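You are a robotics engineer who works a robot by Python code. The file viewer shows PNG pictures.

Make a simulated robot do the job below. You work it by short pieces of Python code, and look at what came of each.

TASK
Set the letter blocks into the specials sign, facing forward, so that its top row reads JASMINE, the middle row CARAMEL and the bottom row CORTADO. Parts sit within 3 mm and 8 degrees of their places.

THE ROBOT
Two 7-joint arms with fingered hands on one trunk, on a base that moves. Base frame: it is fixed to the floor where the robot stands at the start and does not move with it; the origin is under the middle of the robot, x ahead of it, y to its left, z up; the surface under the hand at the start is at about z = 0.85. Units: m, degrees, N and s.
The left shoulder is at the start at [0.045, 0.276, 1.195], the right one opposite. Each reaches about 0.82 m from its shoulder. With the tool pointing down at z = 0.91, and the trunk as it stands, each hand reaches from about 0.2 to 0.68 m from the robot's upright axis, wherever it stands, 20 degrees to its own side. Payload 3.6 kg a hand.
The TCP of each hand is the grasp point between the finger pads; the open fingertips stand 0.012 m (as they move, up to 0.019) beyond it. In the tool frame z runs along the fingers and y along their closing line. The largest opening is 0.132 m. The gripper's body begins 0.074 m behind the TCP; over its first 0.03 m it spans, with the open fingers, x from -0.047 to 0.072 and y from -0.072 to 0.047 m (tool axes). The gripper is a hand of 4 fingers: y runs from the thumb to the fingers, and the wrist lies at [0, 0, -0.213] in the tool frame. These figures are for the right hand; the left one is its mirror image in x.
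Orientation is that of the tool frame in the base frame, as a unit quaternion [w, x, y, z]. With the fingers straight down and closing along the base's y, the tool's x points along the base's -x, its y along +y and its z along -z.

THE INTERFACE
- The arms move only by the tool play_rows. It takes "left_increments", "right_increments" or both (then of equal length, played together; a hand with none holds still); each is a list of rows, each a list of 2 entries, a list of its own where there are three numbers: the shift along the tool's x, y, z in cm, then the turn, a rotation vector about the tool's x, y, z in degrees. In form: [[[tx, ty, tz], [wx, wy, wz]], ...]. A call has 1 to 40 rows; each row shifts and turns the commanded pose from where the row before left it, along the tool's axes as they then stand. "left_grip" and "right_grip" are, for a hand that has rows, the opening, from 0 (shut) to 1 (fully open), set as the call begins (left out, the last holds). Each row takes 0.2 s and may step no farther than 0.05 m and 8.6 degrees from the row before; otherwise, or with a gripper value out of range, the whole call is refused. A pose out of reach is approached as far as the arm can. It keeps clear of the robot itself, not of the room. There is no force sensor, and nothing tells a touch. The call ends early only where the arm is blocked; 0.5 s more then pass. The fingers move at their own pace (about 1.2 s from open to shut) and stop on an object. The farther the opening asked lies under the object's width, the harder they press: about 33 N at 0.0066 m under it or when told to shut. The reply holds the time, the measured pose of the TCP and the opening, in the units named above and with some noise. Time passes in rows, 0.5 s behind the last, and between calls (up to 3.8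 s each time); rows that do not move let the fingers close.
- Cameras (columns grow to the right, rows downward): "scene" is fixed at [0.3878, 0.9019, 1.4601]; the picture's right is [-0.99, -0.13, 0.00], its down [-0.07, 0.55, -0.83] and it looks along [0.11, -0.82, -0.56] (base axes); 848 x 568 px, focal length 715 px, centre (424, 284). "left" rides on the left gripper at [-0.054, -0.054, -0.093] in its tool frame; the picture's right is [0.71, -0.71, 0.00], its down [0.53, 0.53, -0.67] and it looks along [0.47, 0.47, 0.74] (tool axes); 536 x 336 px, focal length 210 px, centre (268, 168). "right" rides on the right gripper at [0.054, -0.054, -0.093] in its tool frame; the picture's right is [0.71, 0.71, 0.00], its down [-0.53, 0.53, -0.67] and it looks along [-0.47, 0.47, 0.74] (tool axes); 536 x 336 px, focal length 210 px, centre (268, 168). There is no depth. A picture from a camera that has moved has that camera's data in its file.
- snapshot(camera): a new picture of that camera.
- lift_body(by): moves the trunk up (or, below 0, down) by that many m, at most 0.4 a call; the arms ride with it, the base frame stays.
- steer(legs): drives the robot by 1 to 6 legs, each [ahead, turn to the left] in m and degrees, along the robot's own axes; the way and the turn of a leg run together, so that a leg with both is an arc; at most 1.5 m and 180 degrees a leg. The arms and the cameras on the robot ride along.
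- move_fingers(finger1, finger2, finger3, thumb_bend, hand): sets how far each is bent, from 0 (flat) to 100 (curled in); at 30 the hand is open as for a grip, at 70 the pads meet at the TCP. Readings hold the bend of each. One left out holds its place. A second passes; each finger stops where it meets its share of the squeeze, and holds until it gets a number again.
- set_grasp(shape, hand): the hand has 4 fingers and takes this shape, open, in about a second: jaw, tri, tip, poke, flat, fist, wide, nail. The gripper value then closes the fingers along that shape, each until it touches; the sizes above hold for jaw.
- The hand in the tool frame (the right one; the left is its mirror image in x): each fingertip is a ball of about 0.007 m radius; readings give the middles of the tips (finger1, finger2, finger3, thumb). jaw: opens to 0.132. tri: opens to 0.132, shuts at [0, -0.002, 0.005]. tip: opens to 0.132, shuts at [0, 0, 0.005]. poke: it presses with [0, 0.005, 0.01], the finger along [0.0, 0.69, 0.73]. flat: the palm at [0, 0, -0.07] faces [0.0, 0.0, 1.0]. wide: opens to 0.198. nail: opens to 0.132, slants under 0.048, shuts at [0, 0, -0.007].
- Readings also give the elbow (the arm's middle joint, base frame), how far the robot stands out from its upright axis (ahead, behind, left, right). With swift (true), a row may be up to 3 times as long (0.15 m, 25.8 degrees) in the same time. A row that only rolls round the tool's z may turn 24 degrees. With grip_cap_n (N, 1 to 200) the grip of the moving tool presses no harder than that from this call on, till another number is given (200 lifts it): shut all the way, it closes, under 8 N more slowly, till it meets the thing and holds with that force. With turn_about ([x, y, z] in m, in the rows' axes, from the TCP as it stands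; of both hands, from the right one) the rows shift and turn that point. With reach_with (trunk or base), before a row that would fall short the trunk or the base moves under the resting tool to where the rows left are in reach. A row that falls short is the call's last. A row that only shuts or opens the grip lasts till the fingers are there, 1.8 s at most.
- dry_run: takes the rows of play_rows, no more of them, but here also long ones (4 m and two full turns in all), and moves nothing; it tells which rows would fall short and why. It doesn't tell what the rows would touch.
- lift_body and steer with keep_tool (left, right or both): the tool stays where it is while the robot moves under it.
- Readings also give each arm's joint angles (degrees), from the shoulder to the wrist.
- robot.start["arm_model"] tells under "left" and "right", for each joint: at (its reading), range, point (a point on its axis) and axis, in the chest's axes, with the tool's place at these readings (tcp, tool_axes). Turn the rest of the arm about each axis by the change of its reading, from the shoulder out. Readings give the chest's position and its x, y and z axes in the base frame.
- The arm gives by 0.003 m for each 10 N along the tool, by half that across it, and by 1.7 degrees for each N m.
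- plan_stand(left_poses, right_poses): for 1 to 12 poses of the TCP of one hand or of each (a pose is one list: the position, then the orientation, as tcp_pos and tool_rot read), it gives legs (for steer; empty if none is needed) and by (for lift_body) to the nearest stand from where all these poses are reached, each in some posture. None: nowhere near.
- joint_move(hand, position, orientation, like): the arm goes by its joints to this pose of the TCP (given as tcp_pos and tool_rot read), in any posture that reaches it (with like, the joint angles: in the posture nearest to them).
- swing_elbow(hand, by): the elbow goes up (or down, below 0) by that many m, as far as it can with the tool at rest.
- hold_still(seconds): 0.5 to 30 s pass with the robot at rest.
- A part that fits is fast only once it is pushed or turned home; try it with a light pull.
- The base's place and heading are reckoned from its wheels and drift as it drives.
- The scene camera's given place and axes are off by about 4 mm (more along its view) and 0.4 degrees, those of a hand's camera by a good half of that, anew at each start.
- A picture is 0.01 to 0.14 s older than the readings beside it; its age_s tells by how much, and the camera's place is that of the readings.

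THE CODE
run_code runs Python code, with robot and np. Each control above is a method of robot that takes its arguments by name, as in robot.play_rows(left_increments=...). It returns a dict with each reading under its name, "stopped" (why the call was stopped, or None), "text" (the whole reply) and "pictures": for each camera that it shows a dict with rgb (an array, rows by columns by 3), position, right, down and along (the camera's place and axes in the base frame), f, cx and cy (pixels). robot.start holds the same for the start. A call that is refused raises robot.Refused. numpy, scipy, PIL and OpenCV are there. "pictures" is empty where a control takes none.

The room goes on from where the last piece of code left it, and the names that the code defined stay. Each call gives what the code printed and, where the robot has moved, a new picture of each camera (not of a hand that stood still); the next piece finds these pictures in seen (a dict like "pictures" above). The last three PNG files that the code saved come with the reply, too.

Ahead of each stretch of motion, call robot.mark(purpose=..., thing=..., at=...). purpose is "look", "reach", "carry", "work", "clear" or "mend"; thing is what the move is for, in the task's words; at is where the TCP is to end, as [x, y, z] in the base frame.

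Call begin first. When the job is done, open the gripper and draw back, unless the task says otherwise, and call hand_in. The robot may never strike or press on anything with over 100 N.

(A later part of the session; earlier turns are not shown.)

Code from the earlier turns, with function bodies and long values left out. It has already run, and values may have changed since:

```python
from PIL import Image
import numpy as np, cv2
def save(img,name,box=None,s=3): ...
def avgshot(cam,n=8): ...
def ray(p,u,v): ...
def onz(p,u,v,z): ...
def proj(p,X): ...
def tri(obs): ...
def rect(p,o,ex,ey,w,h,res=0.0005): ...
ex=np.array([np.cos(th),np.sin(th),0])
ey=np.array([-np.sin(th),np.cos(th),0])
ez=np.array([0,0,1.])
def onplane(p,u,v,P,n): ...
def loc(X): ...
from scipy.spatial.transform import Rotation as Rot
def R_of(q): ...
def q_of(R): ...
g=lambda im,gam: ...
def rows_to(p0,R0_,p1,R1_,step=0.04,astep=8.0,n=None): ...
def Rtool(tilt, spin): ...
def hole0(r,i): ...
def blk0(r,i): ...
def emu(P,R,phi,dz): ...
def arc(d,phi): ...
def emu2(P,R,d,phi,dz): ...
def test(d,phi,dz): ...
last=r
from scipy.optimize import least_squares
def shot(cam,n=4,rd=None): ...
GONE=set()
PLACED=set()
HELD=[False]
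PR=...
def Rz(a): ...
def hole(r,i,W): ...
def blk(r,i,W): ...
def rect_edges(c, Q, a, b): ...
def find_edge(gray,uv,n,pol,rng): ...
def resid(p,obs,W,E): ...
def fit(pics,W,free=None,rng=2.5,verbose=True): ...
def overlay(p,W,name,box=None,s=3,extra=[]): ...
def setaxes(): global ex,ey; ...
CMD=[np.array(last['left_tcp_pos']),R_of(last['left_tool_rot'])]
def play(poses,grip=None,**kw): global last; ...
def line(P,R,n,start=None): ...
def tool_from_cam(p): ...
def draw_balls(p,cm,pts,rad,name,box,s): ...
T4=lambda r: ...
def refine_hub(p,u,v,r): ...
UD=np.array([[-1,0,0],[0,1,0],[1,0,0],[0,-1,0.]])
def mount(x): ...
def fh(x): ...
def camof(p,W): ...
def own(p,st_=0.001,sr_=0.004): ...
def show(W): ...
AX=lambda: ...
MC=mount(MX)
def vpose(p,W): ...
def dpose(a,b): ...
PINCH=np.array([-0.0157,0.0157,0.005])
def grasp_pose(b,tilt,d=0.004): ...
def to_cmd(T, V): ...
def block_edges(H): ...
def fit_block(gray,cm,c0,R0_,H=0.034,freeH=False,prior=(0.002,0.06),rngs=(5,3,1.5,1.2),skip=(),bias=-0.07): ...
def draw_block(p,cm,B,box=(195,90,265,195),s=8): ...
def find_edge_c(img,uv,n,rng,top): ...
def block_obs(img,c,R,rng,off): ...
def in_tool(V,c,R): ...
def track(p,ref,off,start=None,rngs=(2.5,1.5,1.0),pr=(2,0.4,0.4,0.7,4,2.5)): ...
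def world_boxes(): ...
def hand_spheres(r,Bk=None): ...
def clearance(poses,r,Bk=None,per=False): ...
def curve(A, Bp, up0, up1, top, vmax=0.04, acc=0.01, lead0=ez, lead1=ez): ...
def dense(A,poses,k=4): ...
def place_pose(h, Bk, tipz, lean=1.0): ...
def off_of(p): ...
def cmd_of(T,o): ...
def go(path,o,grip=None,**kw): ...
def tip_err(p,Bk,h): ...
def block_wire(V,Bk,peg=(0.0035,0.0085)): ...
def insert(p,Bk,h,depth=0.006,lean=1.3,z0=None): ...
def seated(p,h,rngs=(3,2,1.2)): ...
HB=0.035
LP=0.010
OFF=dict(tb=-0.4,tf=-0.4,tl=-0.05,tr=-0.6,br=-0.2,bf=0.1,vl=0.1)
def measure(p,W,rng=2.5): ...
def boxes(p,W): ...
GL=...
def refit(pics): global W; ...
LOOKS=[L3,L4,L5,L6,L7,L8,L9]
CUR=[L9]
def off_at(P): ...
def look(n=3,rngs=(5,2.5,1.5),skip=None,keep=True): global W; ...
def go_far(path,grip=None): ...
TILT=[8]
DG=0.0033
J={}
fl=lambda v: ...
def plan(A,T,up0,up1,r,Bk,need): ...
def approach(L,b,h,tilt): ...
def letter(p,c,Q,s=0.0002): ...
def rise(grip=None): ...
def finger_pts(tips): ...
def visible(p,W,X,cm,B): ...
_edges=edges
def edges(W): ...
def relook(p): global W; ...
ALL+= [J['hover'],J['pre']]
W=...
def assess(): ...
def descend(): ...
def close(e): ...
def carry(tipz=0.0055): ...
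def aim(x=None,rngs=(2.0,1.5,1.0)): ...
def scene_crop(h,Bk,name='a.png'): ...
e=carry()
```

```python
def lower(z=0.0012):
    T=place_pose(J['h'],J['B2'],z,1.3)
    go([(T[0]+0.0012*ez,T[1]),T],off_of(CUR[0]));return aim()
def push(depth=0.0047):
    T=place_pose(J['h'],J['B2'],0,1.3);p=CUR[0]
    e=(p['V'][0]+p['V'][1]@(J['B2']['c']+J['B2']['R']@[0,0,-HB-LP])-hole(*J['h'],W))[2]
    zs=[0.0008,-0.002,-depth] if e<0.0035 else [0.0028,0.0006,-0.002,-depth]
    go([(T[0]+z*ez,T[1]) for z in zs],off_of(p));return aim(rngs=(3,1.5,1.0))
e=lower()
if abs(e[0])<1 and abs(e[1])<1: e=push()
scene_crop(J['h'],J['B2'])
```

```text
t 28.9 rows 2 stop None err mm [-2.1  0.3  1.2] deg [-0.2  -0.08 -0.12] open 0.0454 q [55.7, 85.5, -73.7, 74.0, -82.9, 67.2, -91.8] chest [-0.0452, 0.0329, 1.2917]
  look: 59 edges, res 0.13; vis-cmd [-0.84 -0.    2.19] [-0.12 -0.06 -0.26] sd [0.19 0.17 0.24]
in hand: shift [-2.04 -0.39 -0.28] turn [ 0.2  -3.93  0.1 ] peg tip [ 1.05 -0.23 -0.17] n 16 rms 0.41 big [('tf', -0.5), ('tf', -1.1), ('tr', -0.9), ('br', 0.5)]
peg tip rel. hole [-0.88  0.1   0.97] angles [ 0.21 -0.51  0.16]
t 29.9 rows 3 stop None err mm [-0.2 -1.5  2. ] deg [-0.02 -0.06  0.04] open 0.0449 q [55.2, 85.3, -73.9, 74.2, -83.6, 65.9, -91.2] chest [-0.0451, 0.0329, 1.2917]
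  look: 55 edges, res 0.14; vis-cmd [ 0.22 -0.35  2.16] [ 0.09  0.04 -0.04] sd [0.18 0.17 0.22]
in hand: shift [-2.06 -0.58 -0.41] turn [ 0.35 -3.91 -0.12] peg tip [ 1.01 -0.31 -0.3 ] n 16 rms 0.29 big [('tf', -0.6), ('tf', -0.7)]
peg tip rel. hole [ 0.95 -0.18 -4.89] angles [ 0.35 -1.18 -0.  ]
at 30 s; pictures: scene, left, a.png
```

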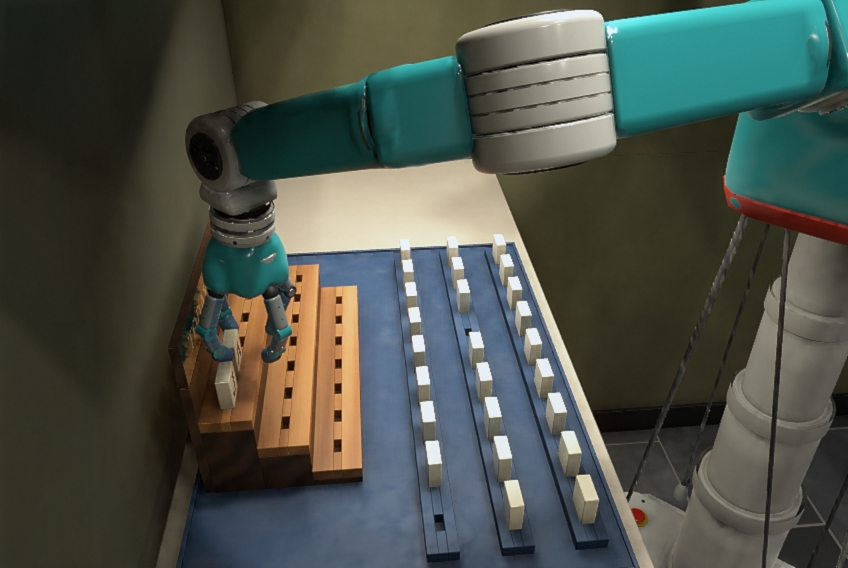

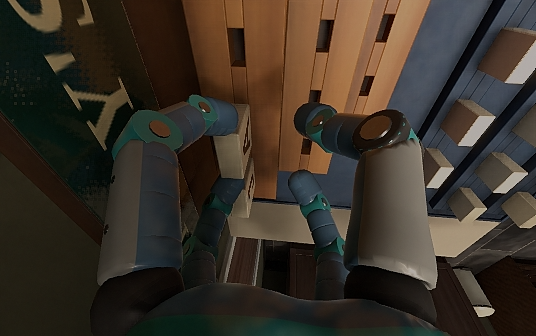

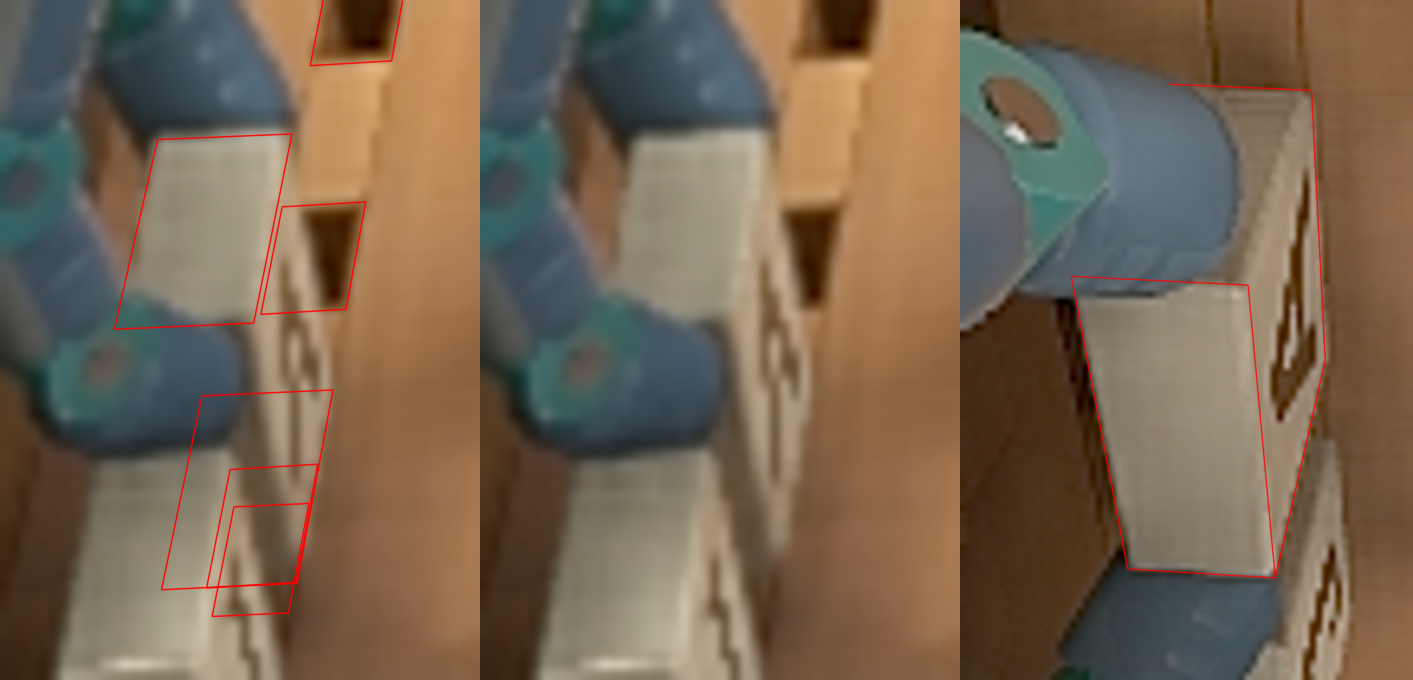

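```python
def seat_scene(hs,S=None):
    # height of each top face along the upright, from the fixed camera
    S=S or shot('scene',4);cm=camof(S,W);Q=Rz(W['syaw']);out={}
    for h in hs:
        c=hole(*h,W)+HB*ez;r=[]
        for m,hv,o in rect_edges(c,Q,0.0068,0.0158)[::1]:
            X=m+np.linspace(-.6,.6,7)[:,None]*hv;uv=proj(cm,X);d=uv[-1]-uv[0];n=np.array([-d[1],d[0]])/np.linalg.norm(d)
            k=(proj(cm,m+o*0.001)-uv[3])@n
            if k<0: n=-n;k=-k
            f=find_edge_c(S['img'],uv,n,3,False);r.append(np.nan if f is None else f[0]/k)
        out[h]=np.round(r,1)
    return out
def release():
    rise(0.405);HELD[0]=False;PLACED.add(J['h']);p=look()
    B=track(p,in_tool(p['V'],hole(*J['h'],W)+HB*ez,Rz(W['syaw'])),OFF,rngs=(3,2,1.2),pr=(0.5,0.4,2.5,0.4,0.6,2));J['B3']=B
    return B['x']
x=release()
im=draw_block(CUR[0],MC,J['B3'],(205,65,275,170));Image.fromarray(im).save('b.png')
if abs(x[2])<1.5:
    approach('S',(2,6),(2,2),8)
    Image.fromarray(np.hstack([g(letter(CUR[0],blk(2,i,W),AX()),0.7) for i in range(2,8)])).save('c.png')
    S=shot('scene');overlay(S,W,'a.png',(200,320,260,415),10,extra=[e[:2] for h in PLACED for e in rect_edges(hole(*h,W)+HB*ez,AX(),.007,.016)]);print(seat_scene(PLACED,S))
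```

```text
t 31.3 rows 4 stop None err mm [-1.3 -0.4  2.8] deg [-0.12 -0.    0.04] open 0.0537 q [56.6, 87.0, -73.0, 75.8, -83.3, 68.2, -91.0] chest [-0.0451, 0.0328, 1.2917]
  look: 66 edges, res 0.16; vis-cmd [-0.86 -0.19  2.92] [ 0.05 -0.02 -0.11] sd [0.19 0.17 0.22]
in hand: shift [ 0.46 -0.28 -0.06] turn [ 0.04 -0.68 -1.02] peg tip [ 1.   -0.26 -0.05] n 14 rms 0.63 big [('tf', -1.0), ('tf', -1.3), ('tr', -0.9), ('bf', 1.2)]
  path 17 rows, clear 22 mm (f1,s21), board 7
t 35.1 rows 17 stop None err mm [-1.6  1.1  1.2] deg [-0.03  0.08  0.  ] open 0.0634 q [56.2, 53.1, -82.7, 125.6, -125.0, 82.8, -4.9] chest [-0.0453, 0.0333, 1.2932]
  look: 67 edges, res 0.23; vis-cmd [-1.83  1.52  2.08] [-0.17  0.08 -0.04] sd [0.09 0.13 0.16]
{(2, 0): array([0.5, 0.8, 0.1, 0.8]), (2, 1): array([ 0.6,  0.8, -1. ,  1.5])}
at 35 s; pictures: scene, left, b.png, c.png, a.png
```

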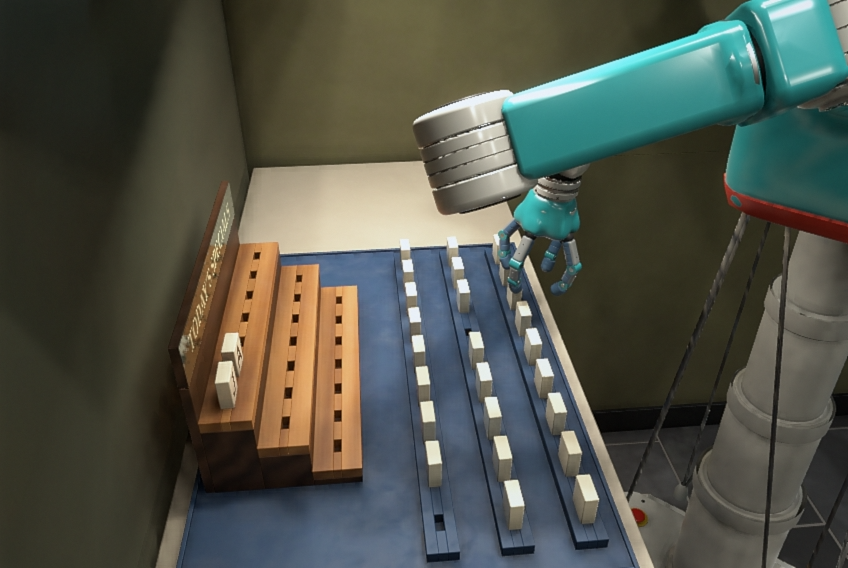

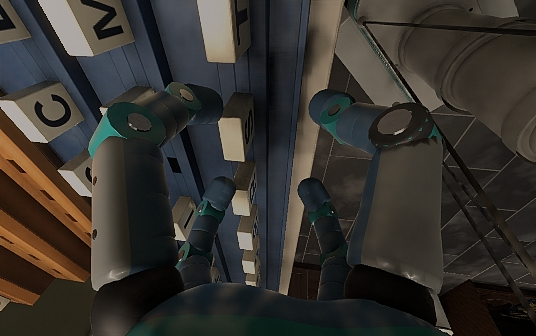

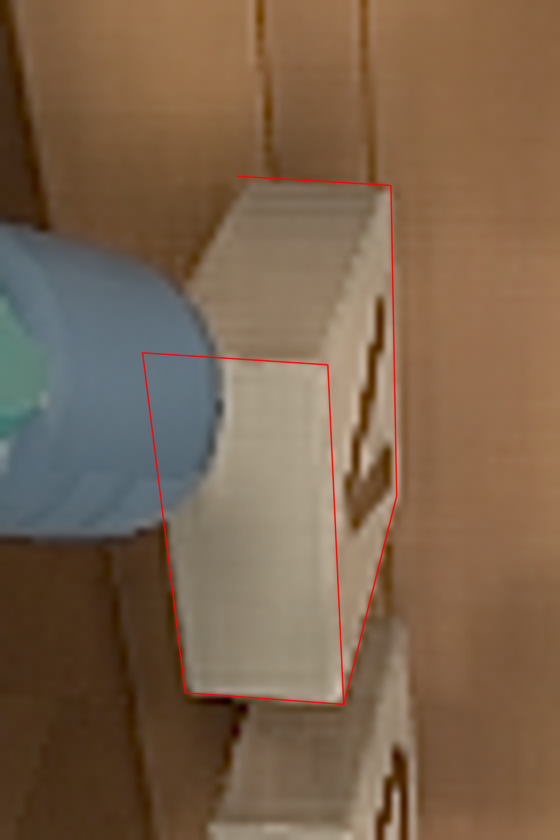

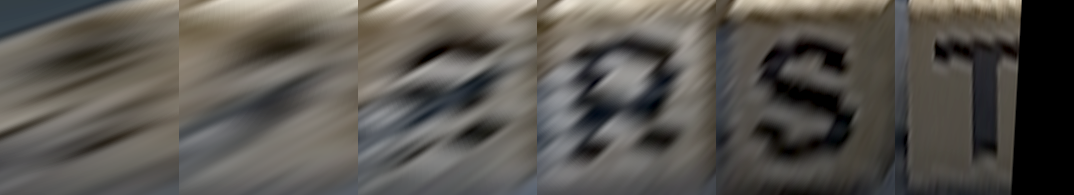

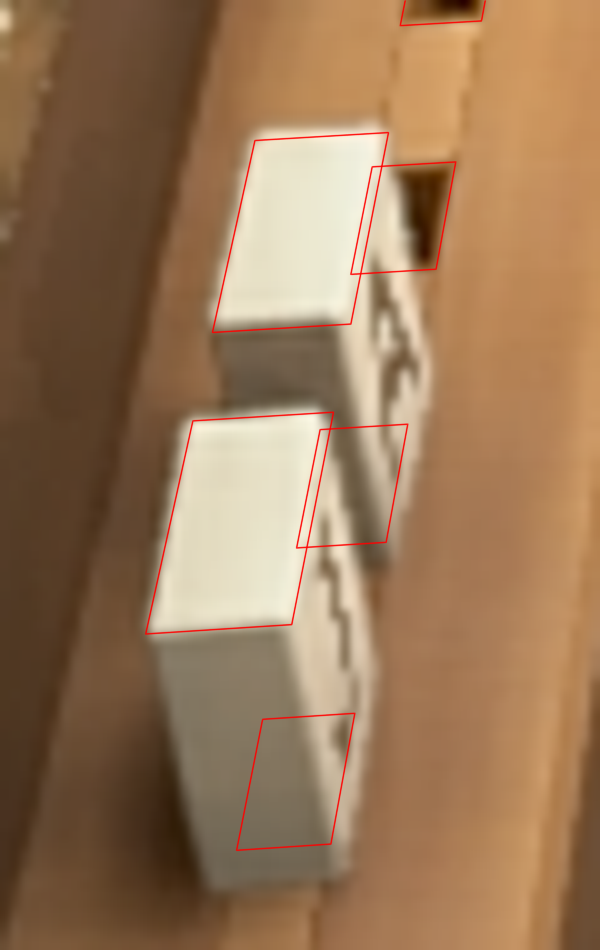

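```python
WT=dict(tb=0.25,tf=0.7,tl=0.2,tr=0.6,br=0.3,bf=0.25,vl=0.3)
def track(p,ref,off,start=None,rngs=(2.5,1.5,1.0),pr=(2,0.4,0.4,0.7,4,2.5)):
    c0,R0_=ref;x=np.zeros(6) if start is None else start.copy()
    def pose(x): return c0+R0_@x[:3]*1e-3,R0_@Rot.from_rotvec(np.radians(x[3:])).as_matrix()
    for rng in rngs:
        obs=block_obs(p['img'],*pose(x),rng,off)
        P=np.array([o[1] for o in obs]);U=np.array([o[2] for o in obs]);N=np.array([o[3] for o in obs]);sg=np.array([WT[o[0]]*(1 if o[4]>15 else 1.6) for o in obs])
        def raw(x): c,R=pose(x);return ((proj(MC,c+P@R.T)-U)*N).sum(1)
        def res(x): r=raw(x)/sg;return np.concatenate([np.sign(r)*np.sqrt(2*np.log1p(r**2/2)),x/pr])
        s=least_squares(res,x);x=s.x
    c,R=pose(x);r=raw(x);good=int((abs(r)<2*sg).sum())
    print('  block: shift',np.round(x[:3],2),'turn',np.round(x[3:],2),'good %d/%d'%(good,len(obs)))
    return dict(c=c,R=R,H=HB,x=x,good=good)
def tip_err(p,Bk,h):
    V=p['V'];Q=Rz(W['syaw']);tip=V[0]+V[1]@(Bk['c']+Bk['R']@[0,0,-HB-LP])
    e=(tip-hole(*h,W))@Q*1000;a=np.degrees(Rot.from_matrix(Q.T@V[1]@Bk['R']).as_rotvec())
    print('  PEG TIP',np.round(e,2),'angles',np.round(a,2));J['e']=e;J['a']=a;return e
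def target(z,gain):
    # keep the hand's turn unless the block is off by over a degree; move the tip part of the way
    p=CUR[0];Bk=J['B2'];V=p['V'];Q=Rz(W['syaw']);d=np.array([0,-1.3,0])-J['a'];d=np.sign(d)*np.maximum(abs(d)-0.8,0)
    R=Rot.from_rotvec(Q@np.radians(d)).as_matrix()@V[1]
    e=J['e'][:2]*1e-3;rest=np.sign(e)*np.minimum(abs(e)*(1-gain),0.0003)
    return hole(*J['h'],W)+Q@[rest[0],rest[1],z]-R@(Bk['c']+Bk['R']@[0,0,-HB-LP]),R
def lower(z=0.0013):
    T=target(z,0.75);go([(T[0]+0.001*ez,T[1]),T],off_of(CUR[0]));return aim()
def push(depth=0.0047):
    T=target(0,0.65);zs=[0.0006,-0.002,-depth] if J['e'][2]<3.0 else [0.0025,0.0005,-0.002,-depth]
    go([(T[0]+z*ez,T[1]) for z in zs],off_of(CUR[0]));return aim(rngs=(3,1.5,1.0))
def pick_and_set():
    e=descend();close(e)
    assert J['B1']['good']>=9 and abs(J['B1']['x'][2])<1
    e=carry(0.005)
    assert J['B2']['good']>=9 and abs(e[0])<5 and abs(e[1])<5
    if max(abs(e[0]),abs(e[1]))>1.2: e=lower()
    assert max(abs(e[0]),abs(e[1]))<=1.3
    e=push()
    return e
e=pick_and_set();scene_crop(J['h'],J['B2'])
```

```text
t 36.2 rows 3 stop None err mm [-1.7  1.2  1.5] deg [-0.02  0.11  0.03] open 0.0634 q [54.8, 51.9, -83.7, 123.3, -127.1, 81.4, -5.4] chest [-0.0452, 0.0332, 1.2932]
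  look: 56 edges, res 0.26; vis-cmd [-1.55  0.95  2.06] [-0.21  0.05 -0.03] sd [0.09 0.15 0.17]
  block: shift [0.14 0.11 0.  ] turn [ 0.   -0.02 -0.27] good 15/15
  to grasp pose [-0.14  0.68  1.13] [ 0.05  0.03 -0.01]
t 36.6 rows 1 stop None err mm [-1.7  0.8  0.7] deg [-0.06  0.09  0.04] open 0.0634 q [54.9, 52.2, -83.7, 123.5, -126.9, 81.4, -5.5] chest [-0.0453, 0.0333, 1.2932]
  look: 56 edges, res 0.23; vis-cmd [-0.86  1.36  1.72] [-0.17  0.02  0.01] sd [0.08 0.12 0.16]
  block: shift [ 0.14 -0.05 -0.02] turn [ 0.   -0.04 -0.39] good 15/15
  to grasp pose [-0.69 -0.57  0.32] [-0.04  0.04 -0.04]
t 37.9 rows 1 stop None err mm [-1.7  0.5  1. ] deg [-0.06  0.09  0.04] open 0.0452 q [54.9, 52.2, -83.6, 123.5, -126.9, 81.5, -5.5] chest [-0.0453, 0.0333, 1.2933]
  look: 50 edges, res 0.23; vis-cmd [-1.04  0.96  2.39] [-0.33  0.   -0.03] sd [0.09 0.13 0.17]
  block: shift [-0.88 -0.03  0.01] turn [-0.08 -0.47  0.76] good 15/15
  tips [30.7 29.2 28.8 28.9] depth of pinch [ 1.4  0.2 -2.9]
  path 16 rows, clear 13 mm (blk,step2), board 8
t 41.5 rows 16 stop None err mm [-2.6  1.3  1.8] deg [ 0.1   0.17 -0.34] open 0.0453 q [56.9, 81.8, -71.8, 76.8, -89.6, 67.3, -83.9] chest [-0.0444, 0.0337, 1.2927]
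  look: 64 edges, res 0.13; vis-cmd [-1.57  0.37  2.19] [ 0.23  0.02 -0.47] sd [0.22 0.16 0.28]
  block: shift [-2.09  0.09 -0.07] turn [-0.07 -1.9  -2.04] good 16/16
  PEG TIP [-1.08  0.44  4.71] angles [ 0.11 -1.89 -2.39]
t 42.8 rows 4 stop None err mm [-1.8  0.8  1.3] deg [-0.19  0.12 -0.06] open 0.0455 q [56.1, 80.9, -71.9, 75.9, -89.7, 66.3, -82.3] chest [-0.0442, 0.0336, 1.2927]
  look: 65 edges, res 0.14; vis-cmd [-1.37  0.37  2.2 ] [-0.23  0.13 -0.2 ] sd [0.18 0.15 0.22]
  block: shift [-1.97  0.19  0.01] turn [ 0.28 -2.35 -0.81] good 16/16
  PEG TIP [ 0.27  0.31 -4.65] angles [ 0.04 -2.22  0.7 ]
at 43 s; pictures: scene, left, a.png
```

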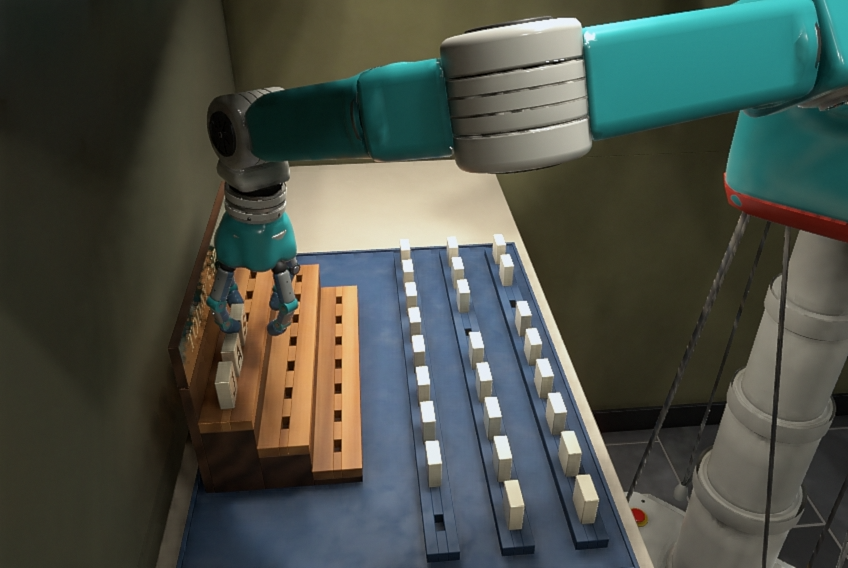

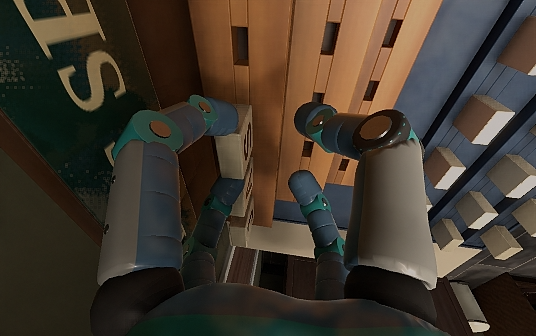

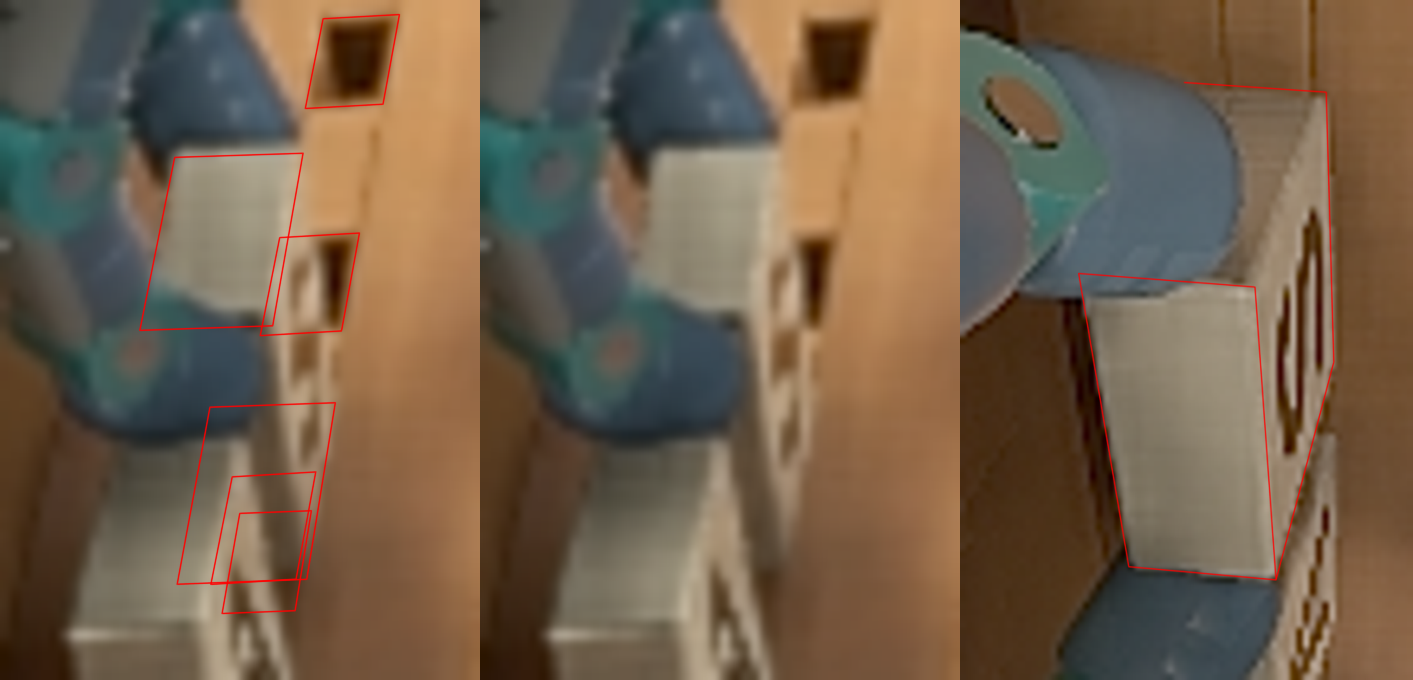

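```python
def descend():
    T=grasp_pose(J['b'],TILT[0],DG);o=off_of(CUR[0]);o=(np.array([o[0][0],o[0][1],0.3*o[0][2]+0.7*0.0026]),o[1])
    go([(T[0]+z*ez,T[1]) for z in (0.009,0.0025,0)],o);look();return assess()
def close(e):
    if abs(e[1])>1.0 or e[2]<-1.1 or e[2]>1.4 or abs(e[0])>1.8:
        go([J['T']],off_of(CUR[0]));look();e=assess()
    play([tuple(CMD)],grip=0.345)
    p=J['shut']=look(skip=J['b']);J['ref']=in_tool(p['V'],*J['blk'])
    J['B1']=track(p,J['ref'],OFF,start=np.array([-1.3,0,0,0,-1.5,0.]))
    J['d']=-(J['B1']['R'].T@(PINCH-J['B1']['c']))[2];J['lat']=(J['B1']['R'].T@(PINCH-J['B1']['c']))[1]
    print('  tips',np.round(np.linalg.norm(np.array(last['left_fingertips'])[:,:2],axis=1)*1000,1),'pinch depth %.1f'%(J['d']*1000))
def push():
    depth=float(np.clip(LP-J['d']-0.002,0.0037,0.0052)) if J['h'][1]>0 else 0.0085;J['depth']=depth
    T=target(0,0.65);zs=[0.0006,-0.002,-depth] if J['e'][2]<3.0 else [0.0025,0.0005,-0.002,-depth]
    go([(T[0]+z*ez,T[1]) for z in zs],off_of(CUR[0]));return aim(rngs=(3,1.5,1.0))
def play(poses,grip=None,**kw):
    global last
    rows=[];p,R=CMD
    for P,Rn in poses:
        rows.append([[float(v) for v in R.T@(P-p)*100],[float(v) for v in np.degrees(Rot.from_matrix(R.T@Rn).as_rotvec())]]);p,R=np.array(P),Rn
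    a=dict(left_increments=rows,**kw)
    if grip is not None: a['left_grip']=float(grip)
    last=robot.play_rows(**a);CMD[:]=[p,R]
    m=np.array(last['left_tcp_pos'])
    print('t %.1f rows %d'%(last['clock'],len(rows)),np.round((m-p)@AX()*1000,1),'open',last['left_opening'],last['stopped'] or '',last['left_joint angles'] if len(rows)>8 else '')
    assert not last['stopped'] and np.linalg.norm(m-p)<0.008,last['text']
    return last
def inside(e): return abs(e[2]+J['depth']*1000)<1.3 and abs(e[0])<1.4 and abs(e[1])<1.4 and J['B2']['good']>=10 and abs(J['B2']['x'][2])<0.8
def letters(b): return np.hstack([g(letter(CUR[0],blk(b[0],i,W),AX()),0.7) for i in range(max(0,b[1]-2),min(9,b[1]+2))])
x=release();assert abs(x[2])<1.5
approach('M',(1,7),(2,3),8);Image.fromarray(letters(J['b'])).save('b.png')
e=pick_and_set();scene_crop(J['h'],J['B2']);print(inside(e))
```

```text
t 44.3 rows 4 [-3.3  0.1  1.1] open 0.0533  
  look: 69 edges, res 0.11; vis-cmd [-1.95  0.21  2.  ] [-0.25  0.18 -0.21] sd [0.21 0.17 0.26]
  block: shift [-0.04  0.13  0.28] turn [ 0.15 -0.9   0.83] good 14/15
  path 15 rows, clear 21 mm (f1,s22), board 8
t 47.7 rows 15 [-1.7 -0.2  1.9] open 0.0637  [62.0, 49.8, -80.8, 106.7, -116.7, 77.6, -19.3]
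  look: 49 edges, res 0.19; vis-cmd [-1.81  0.68  1.86] [-0.17 -0.17 -0.11] sd [0.1  0.11 0.1 ]
t 48.5 rows 3 [-1.1  1.4  0.7] open 0.0637  
  look: 48 edges, res 0.22; vis-cmd [-1.27  1.32  1.98] [-0.07  0.1  -0.2 ] sd [0.09 0.1  0.09]
  block: shift [ 0.19 -0.03 -0.01] turn [-0.   -0.05 -0.4 ] good 16/16
  to grasp pose [-0.36 -0.67  0.39] [-0.1  -0.27  0.09]
t 49.8 rows 1 [-1.   1.2  1.1] open 0.0468  
  look: 41 edges, res 0.19; vis-cmd [-1.18  1.21  2.35] [-0.06  0.09 -0.19] sd [0.1  0.09 0.09]
  block: shift [-0.98  0.01  0.06] turn [-0.13 -0.35  0.04] good 16/16
  tips [31.5 29.9 27.5 29.5] pinch depth 3.5
  path 15 rows, clear 13 mm (blk,step2), board 8
t 53.2 rows 15 [-0.3  0.3  1.7] open 0.0461  [60.4, 75.5, -71.6, 73.2, -92.1, 70.4, -80.3]
  look: 75 edges, res 0.13; vis-cmd [-0.36 -0.65  1.98] [-0.09 -0.13 -0.15] sd [0.17 0.14 0.21]
  block: shift [-1.71  0.27 -0.06] turn [ 0.27 -0.14 -0.49] good 16/16
  PEG TIP [ 0.33 -0.42  4.75] angles [ 0.24 -0.51 -0.38]
t 54.7 rows 4 [-0.3  0.3  1.8] open 0.0451  
  look: 67 edges, res 0.12; vis-cmd [-0.64 -0.37  1.76] [-0.09 -0.12 -0.12] sd [0.16 0.14 0.19]
  block: shift [-1.93 -0.11 -0.31] turn [ 0.06 -1.65 -0.88] good 15/16
  PEG TIP [ 0.79 -0.41 -4.97] angles [ 0.03 -2.   -0.74]
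True
at 55 s; pictures: scene, left, b.png, a.png
```

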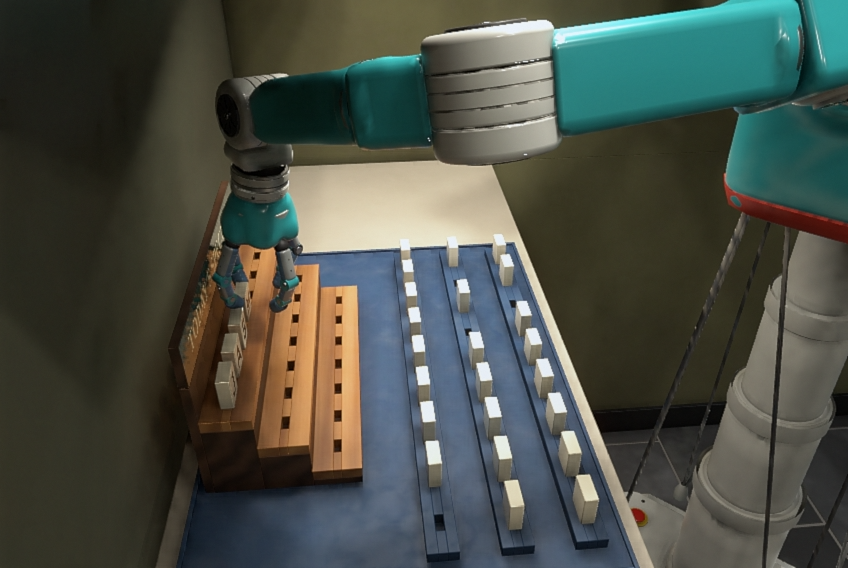

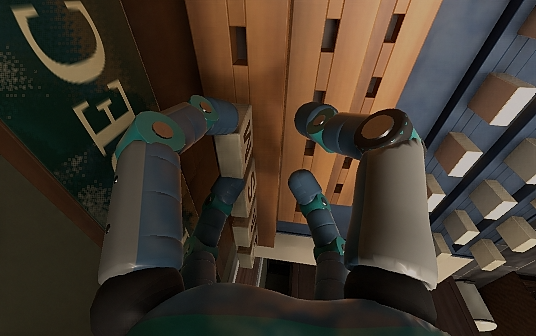

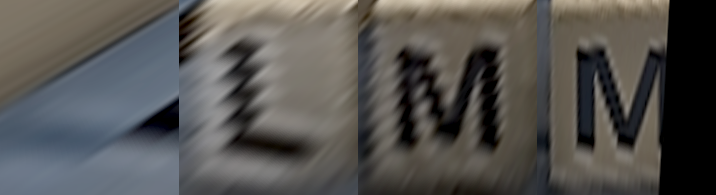

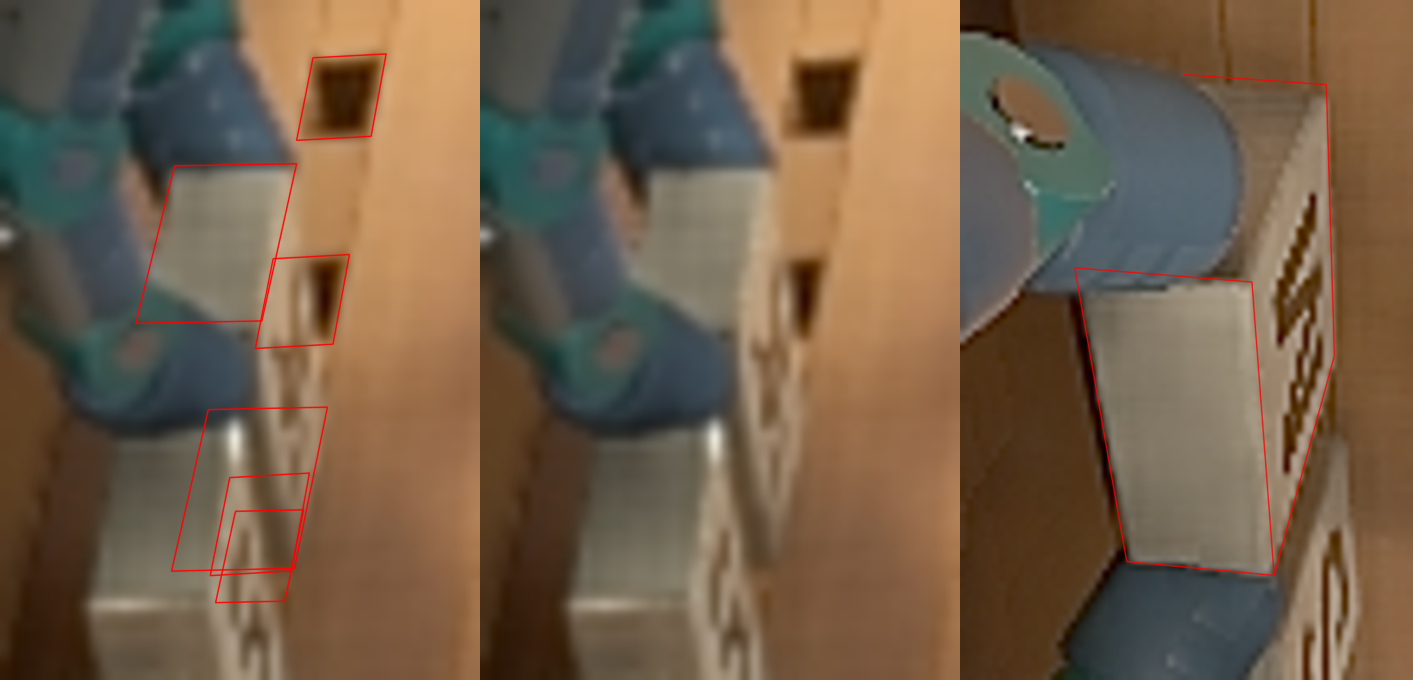

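```python
def step(L,b,h,tilt):
    assert inside(J['e'])
    x=release();assert abs(x[2])<1.5 and J['B3']['good']>=8
    approach(L,b,h,tilt);Image.fromarray(letters(b)).save('b.png')
    e=pick_and_set();scene_crop(J['h'],J['B2']);print('inside',inside(e))
step('I',(1,4),(2,4),8)
def reach_test(b,h,t):
    G,R=grasp_pose(b,t,DG);Hh=G-blk(*b,W)+hole(*h,W)+0.05*ez;A=(CUR[0]['V'][0]+0.02*ez,CUR[0]['V'][1])
    out=[]
    p1=curve(A,(G+0.016*ez,R),0,0.002,A[0][2]+0.01)[1::2]+[(G+0.016*ez,R),(G,R)]
    p2=curve((G,R),(Hh,R),0.013,0.004,Hh[2]+0.04)[::2]+[(Hh,R)]
    rows=[];p,Rp=CMD
    for P,Rn in [A]+p1+p2: rows+=rows_to(p,Rp,P,Rn,n=1);p,Rp=P,Rn
    print(b,h,t,len(p1)+1,robot.dry_run(left_increments=rows)['text'].split('\n')[0][:230])
for t in (8,5): reach_test((2,0),(2,5),t)
```

```text
t 56.3 rows 4 [-2.6  1.   2.3] open 0.0536  
  look: 79 edges, res 0.13; vis-cmd [-1.11  0.46  2.  ] [-0.09 -0.13 -0.14] sd [0.17 0.15 0.2 ]
  block: shift [0.12 0.21 0.55] turn [ 0.23 -0.68 -0.45] good 15/15
  path 13 rows, clear 21 mm (f1,s22), board 9
t 59.3 rows 13 [-2.2  0.8  2.1] open 0.0638  [46.7, 79.7, -81.2, 132.0, -127.0, 68.3, -20.4]
  look: 55 edges, res 0.21; vis-cmd [-1.42  2.22  2.23] [-0.13 -0.21 -0.1 ] sd [0.12 0.1  0.11]
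t 60.2 rows 3 [-2.1  1.5  1.8] open 0.0638  
  look: 51 edges, res 0.17; vis-cmd [-1.71  1.7   2.21] [ 0.02  0.03 -0.19] sd [0.1  0.09 0.1 ]
  block: shift [ 0.11  0.02 -0.02] turn [ 0.01 -0.04 -0.45] good 16/16
  to grasp pose [0.41 0.55 0.26] [-0.14 -0.24  0.09]
t 61.5 rows 1 [-2.   1.4  2.2] open 0.045  
  look: 45 edges, res 0.16; vis-cmd [-1.61  1.54  2.57] [-0.02 -0.01 -0.16] sd [0.13 0.09 0.11]
  block: shift [-1.05 -0.37 -0.35] turn [-0.05 -0.93  0.53] good 16/16
  tips [31.1 29.7 28.2 28.7] pinch depth 2.9
  path 14 rows, clear 12 mm (blk,s23), board 8
t 64.8 rows 14 [-2.7 -0.1  2.1] open 0.0452  [63.8, 68.9, -72.3, 68.4, -93.0, 73.0, -78.4]
  look: 87 edges, res 0.17; vis-cmd [-2.12  0.92  2.09] [-0.01  0.06 -0.07] sd [0.14 0.14 0.16]
  block: shift [-2.   -0.47 -0.42] turn [ 0.03 -3.06  0.33] good 15/15
  PEG TIP [-0.72  1.06  5.03] angles [ 0.1  -2.49  0.41]
t 66.1 rows 4 [-0.5 -0.3  1.1] open 0.0457  
  look: 81 edges, res 0.17; vis-cmd [-0.68  0.07  1.18] [ 0.07  0.23 -0.06] sd [0.13 0.14 0.16]
  block: shift [-2.12 -0.3  -0.18] turn [ 0.02 -2.45 -0.53] good 15/15
  PEG TIP [ 0.45 -0.34 -5.81] angles [ 0.17 -1.32 -0.43]
inside True
(2, 0) (2, 5) 8 12 left hand would fall short: row 8, 15, 16, 20, 21, 22, 23 (row 8: joint 1, 4 at its end (1 is at the shoulder); short by 0.054 m and 0.0 degrees; another posture of the arm reaches the last pose; with reach_with the robot looks fo
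(2, 0) (2, 5) 5 12 left hand would fall short: row 8, 15 (row 8: joint 1, 4 at its end (1 is at the shoulder); short by 0.011 m and 0.0 degrees; another posture of the arm reaches the last pose; with reach_with the robot looks for a place from which
at 66 s; pictures: scene, left, b.png, a.png
```

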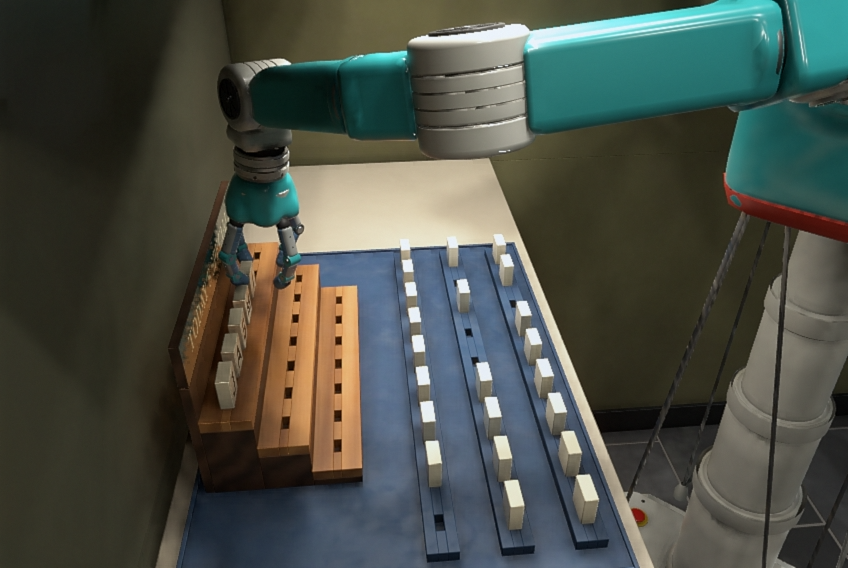

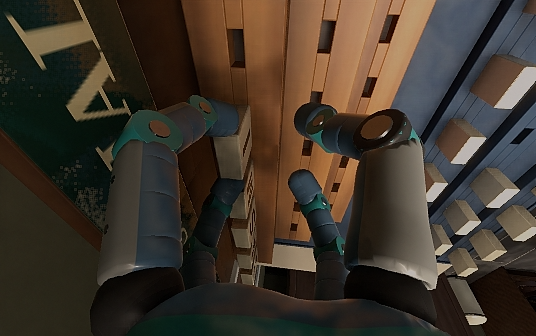

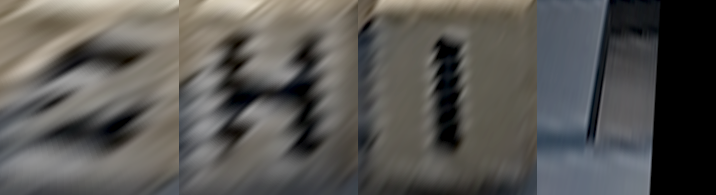

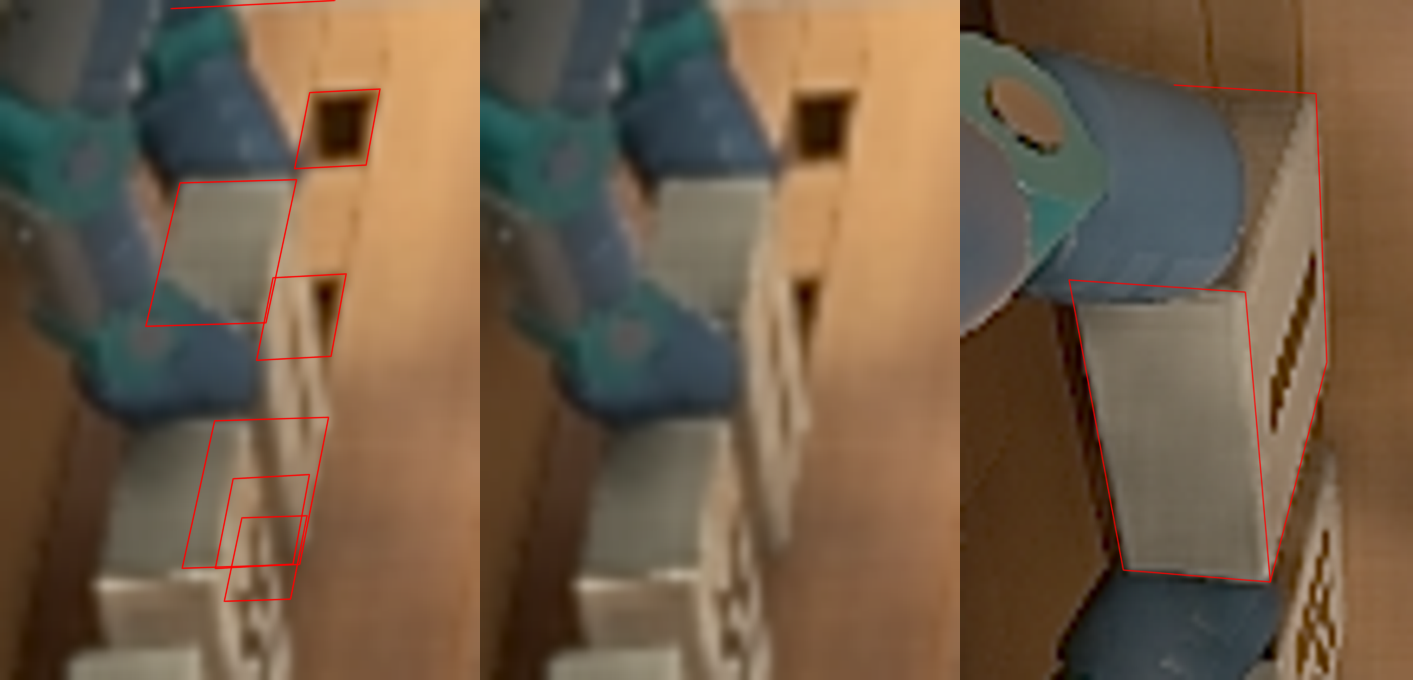

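```python
from math import comb
VIA=[None]
def curve(A,Bp,up0,up1,top,vmax=0.04,acc=0.010,via=None):
    via=VIA[0] if via is None else via
    a=A[0]+ez*up0;b=Bp[0]+ez*up1
    # each end rises by the same extra amount over what it needs, so the low end stays low
    hi=max(a[2],b[2]);ex_=top-hi
    c1=a+ez*max(ex_+(hi-a[2])*LOWF[0],0.008);c2=b+ez*max(ex_+(hi-b[2])*LOWF[0],0.008)
    m1=c1+(c2-c1)*0.15;m2=c1+(c2-c1)*0.85
    if via is not None: m1=m1+via;m2=m2+via
    C=[a,c1,m1,m2,c2,b];t=np.linspace(0,1,300)[:,None]
    pts=sum(comb(5,i)*t**i*(1-t)**(5-i)*C[i] for i in range(6))
    pts=np.vstack([A[0],pts,Bp[0]]);s=np.r_[0,np.cumsum(np.linalg.norm(np.diff(pts,axis=0),axis=1)+1e-9)];L=s[-1]
    ss=np.linspace(0,L,2000);mid=(ss[1:]+ss[:-1])/2
    v=np.minimum(vmax,np.minimum(np.sqrt(2*acc*mid+0.002**2),np.sqrt(2*acc*0.7*(L-mid)+0.001**2)));tt=np.r_[0,np.cumsum(np.diff(ss)/v)]
    n=int(np.ceil(tt[-1]));sr=np.interp(np.arange(1,n+1)*tt[-1]/n,tt,ss)
    rv=Rot.from_matrix(A[1].T@Bp[1]).as_rotvec();out=[]
    for x in sr:
        w=np.clip((x-up0)/(L-up0-up1),0,1);w=w*w*(3-2*w)
        out.append((np.array([np.interp(x,s,pts[:,k]) for k in range(3)]),A[1]@Rot.from_rotvec(rv*w).as_matrix()))
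    return out
LOWF=[1.0]
def dry(poses):
    rows=[];p,Rp=CMD
    for P,Rn in poses: rows+=rows_to(p,Rp,P,Rn,n=1);p,Rp=P,Rn
    return robot.dry_run(left_increments=rows)['text'].split('\n')[0][:150]
def reach_test(b,h,t,hprev=None):
    G,R=grasp_pose(b,t,DG);Hh=G-blk(*b,W)+hole(*h,W)+0.05*ez;A=(CUR[0]['V'][0]+0.02*ez,CUR[0]['V'][1])
    pre=[A]
    if hprev: A=(G-blk(*b,W)+hole(*hprev,W)+0.06*ez,R);pre.append(A)
    p1=plan(A,(G+0.016*ez,R),0,0.002,0.0383,None,0.009)[1::2]+[(G+0.016*ez,R),(G,R)]
    Bk=dict(zip('cR',in_tool((G,R),blk(*b,W),AX())));GONE.add(b)
    try: p2=plan((G,R),(Hh,R),0.013,0.004,0.03,Bk,0.008)+[(Hh,R)]
    finally: GONE.discard(b)
    print(b,h,t,len(p1)+len(pre),dry(pre+p1+p2))
PLACED.add((2,4))
LOWF[0]=0.2
for via,t in [(None,8),(0.04*ex+0.04*ey,8),(0.04*ex+0.04*ey,6),(0.06*ex+0.07*ey,7)]:
    VIA[0]=via;reach_test((2,0),(2,5),t)
VIA[0]=None
for b,h,t in [((2,1),(0,1),0),((2,2),(0,6),0),((2,2),(0,6),-4),((2,3),(0,6),0),((2,4),(1,2),0)]: reach_test(b,h,t,(h[0],h[1]-1))
PLACED.discard((2,4))
```

```text
path 17 rows, clear 16 mm (f0,s24), board 7
  path 19 rows, clear 8 mm (blk,s24), board 9
(2, 0) (2, 5) 8 11 every row is in reach
  path 17 rows, clear 14 mm (f0,s24), board 6
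  path 20 rows, clear 9 mm (blk,s24), board 9
(2, 0) (2, 5) 8 11 every row is in reach
  path 17 rows, clear 14 mm (f0,s24), board 6
  path 20 rows, clear 9 mm (blk,s24), board 7
(2, 0) (2, 5) 6 11 every row is in reach
  path 17 rows, clear 13 mm (f0,s23), board 6
  path 20 rows, clear 9 mm (blk,s24), board 8
(2, 0) (2, 5) 7 11 every row is in reach
  path 11 rows, clear 18 mm (f1,b21), board 9000
  path 13 rows, clear 10 mm (blk,b11), board 9000
(2, 1) (0, 1) 0 9 every row is in reach
  path 13 rows, clear 15 mm (f1,b22), board 9000
  path 15 rows, clear 10 mm (blk,b13), board 9000
(2, 2) (0, 6) 0 10 every row is in reach
  path 13 rows, clear 14 mm (f1,b22), board 9000
  path 15 rows, clear 10 mm (blk,b13), board 9000
(2, 2) (0, 6) -4 10 every row is in reach
  path 12 rows, clear 15 mm (f1,b23), board 9000
  path 14 rows, clear 9 mm (blk,b05), board 9000
(2, 3) (0, 6) 0 10 every row is in reach
  path 13 rows, clear 21 mm (f0,b24), board 9000
  path 13 rows, clear 11 mm (blk,b04), board 9000
(2, 4) (1, 2) 0 10 every row is in reach
at 66 s; pictures: scene
```

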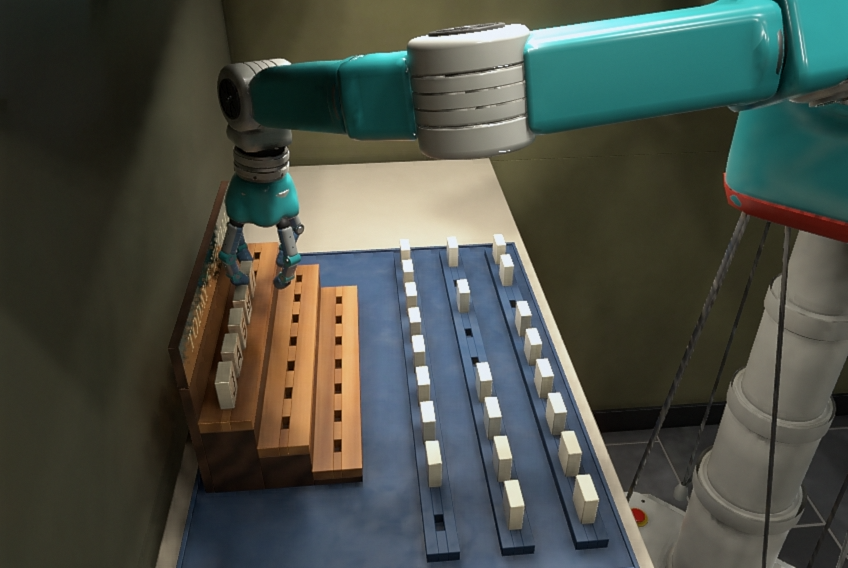

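```python
def carry(tipz=0.0055):
    Bk=J['B1'];GONE.add(J['b']);HELD[0]=True
    c0,R0_=J['ref'];x=np.array([Bk['x'][0]-0.85,Bk['x'][1],Bk['x'][2],0,Bk['x'][4]-1.3,0])
    Bp=dict(c=c0+R0_@x[:3]*1e-3,R=R0_@Rot.from_rotvec(np.radians([0,x[4],0])).as_matrix())
    T=place_pose(J['h'],Bp,tipz,1.3)
    path=plan(CUR[0]['V'],T,0.012,0.004,0.030,Bp,0.011)
    robot.mark(purpose='carry',thing='letter block '+J['L'],at=fl(T[0]-(tipz+0.0045)*ez))
    go_far(path);return aim(x)
LOWF[0]=0.3;VIA[0]=0.025*(ex+ey)
assert inside(J['e'])
x=release();assert abs(x[2])<1.5
approach('N',(2,0),(2,5),8);Image.fromarray(letters(J['b'])).save('b.png');overlay(CUR[0],W,'a.png',None,2)
```

```text
t 67.8 rows 4 [-1.2  1.2  1.6] open 0.0533  
  look: 92 edges, res 0.14; vis-cmd [-1.29  1.51  1.93] [ 0.07  0.18 -0.03] sd [0.15 0.14 0.18]
  block: shift [-0.25  0.15  0.6 ] turn [ 0.18 -0.57 -0.62] good 14/15
  path 17 rows, clear 16 mm (f0,s24), board 8
t 71.9 rows 17 [1.5 0.7 4.8] open 0.0639  [67.9, 119.6, -145.2, 141.5, -163.5, 34.9, -23.0]
  look: 19 edges, res 0.28; vis-cmd [1.92 2.83 5.03] [-0.05  0.4   0.08] sd [0.17 0.28 0.31]
at 72 s; pictures: scene, left, b.png, a.png
```

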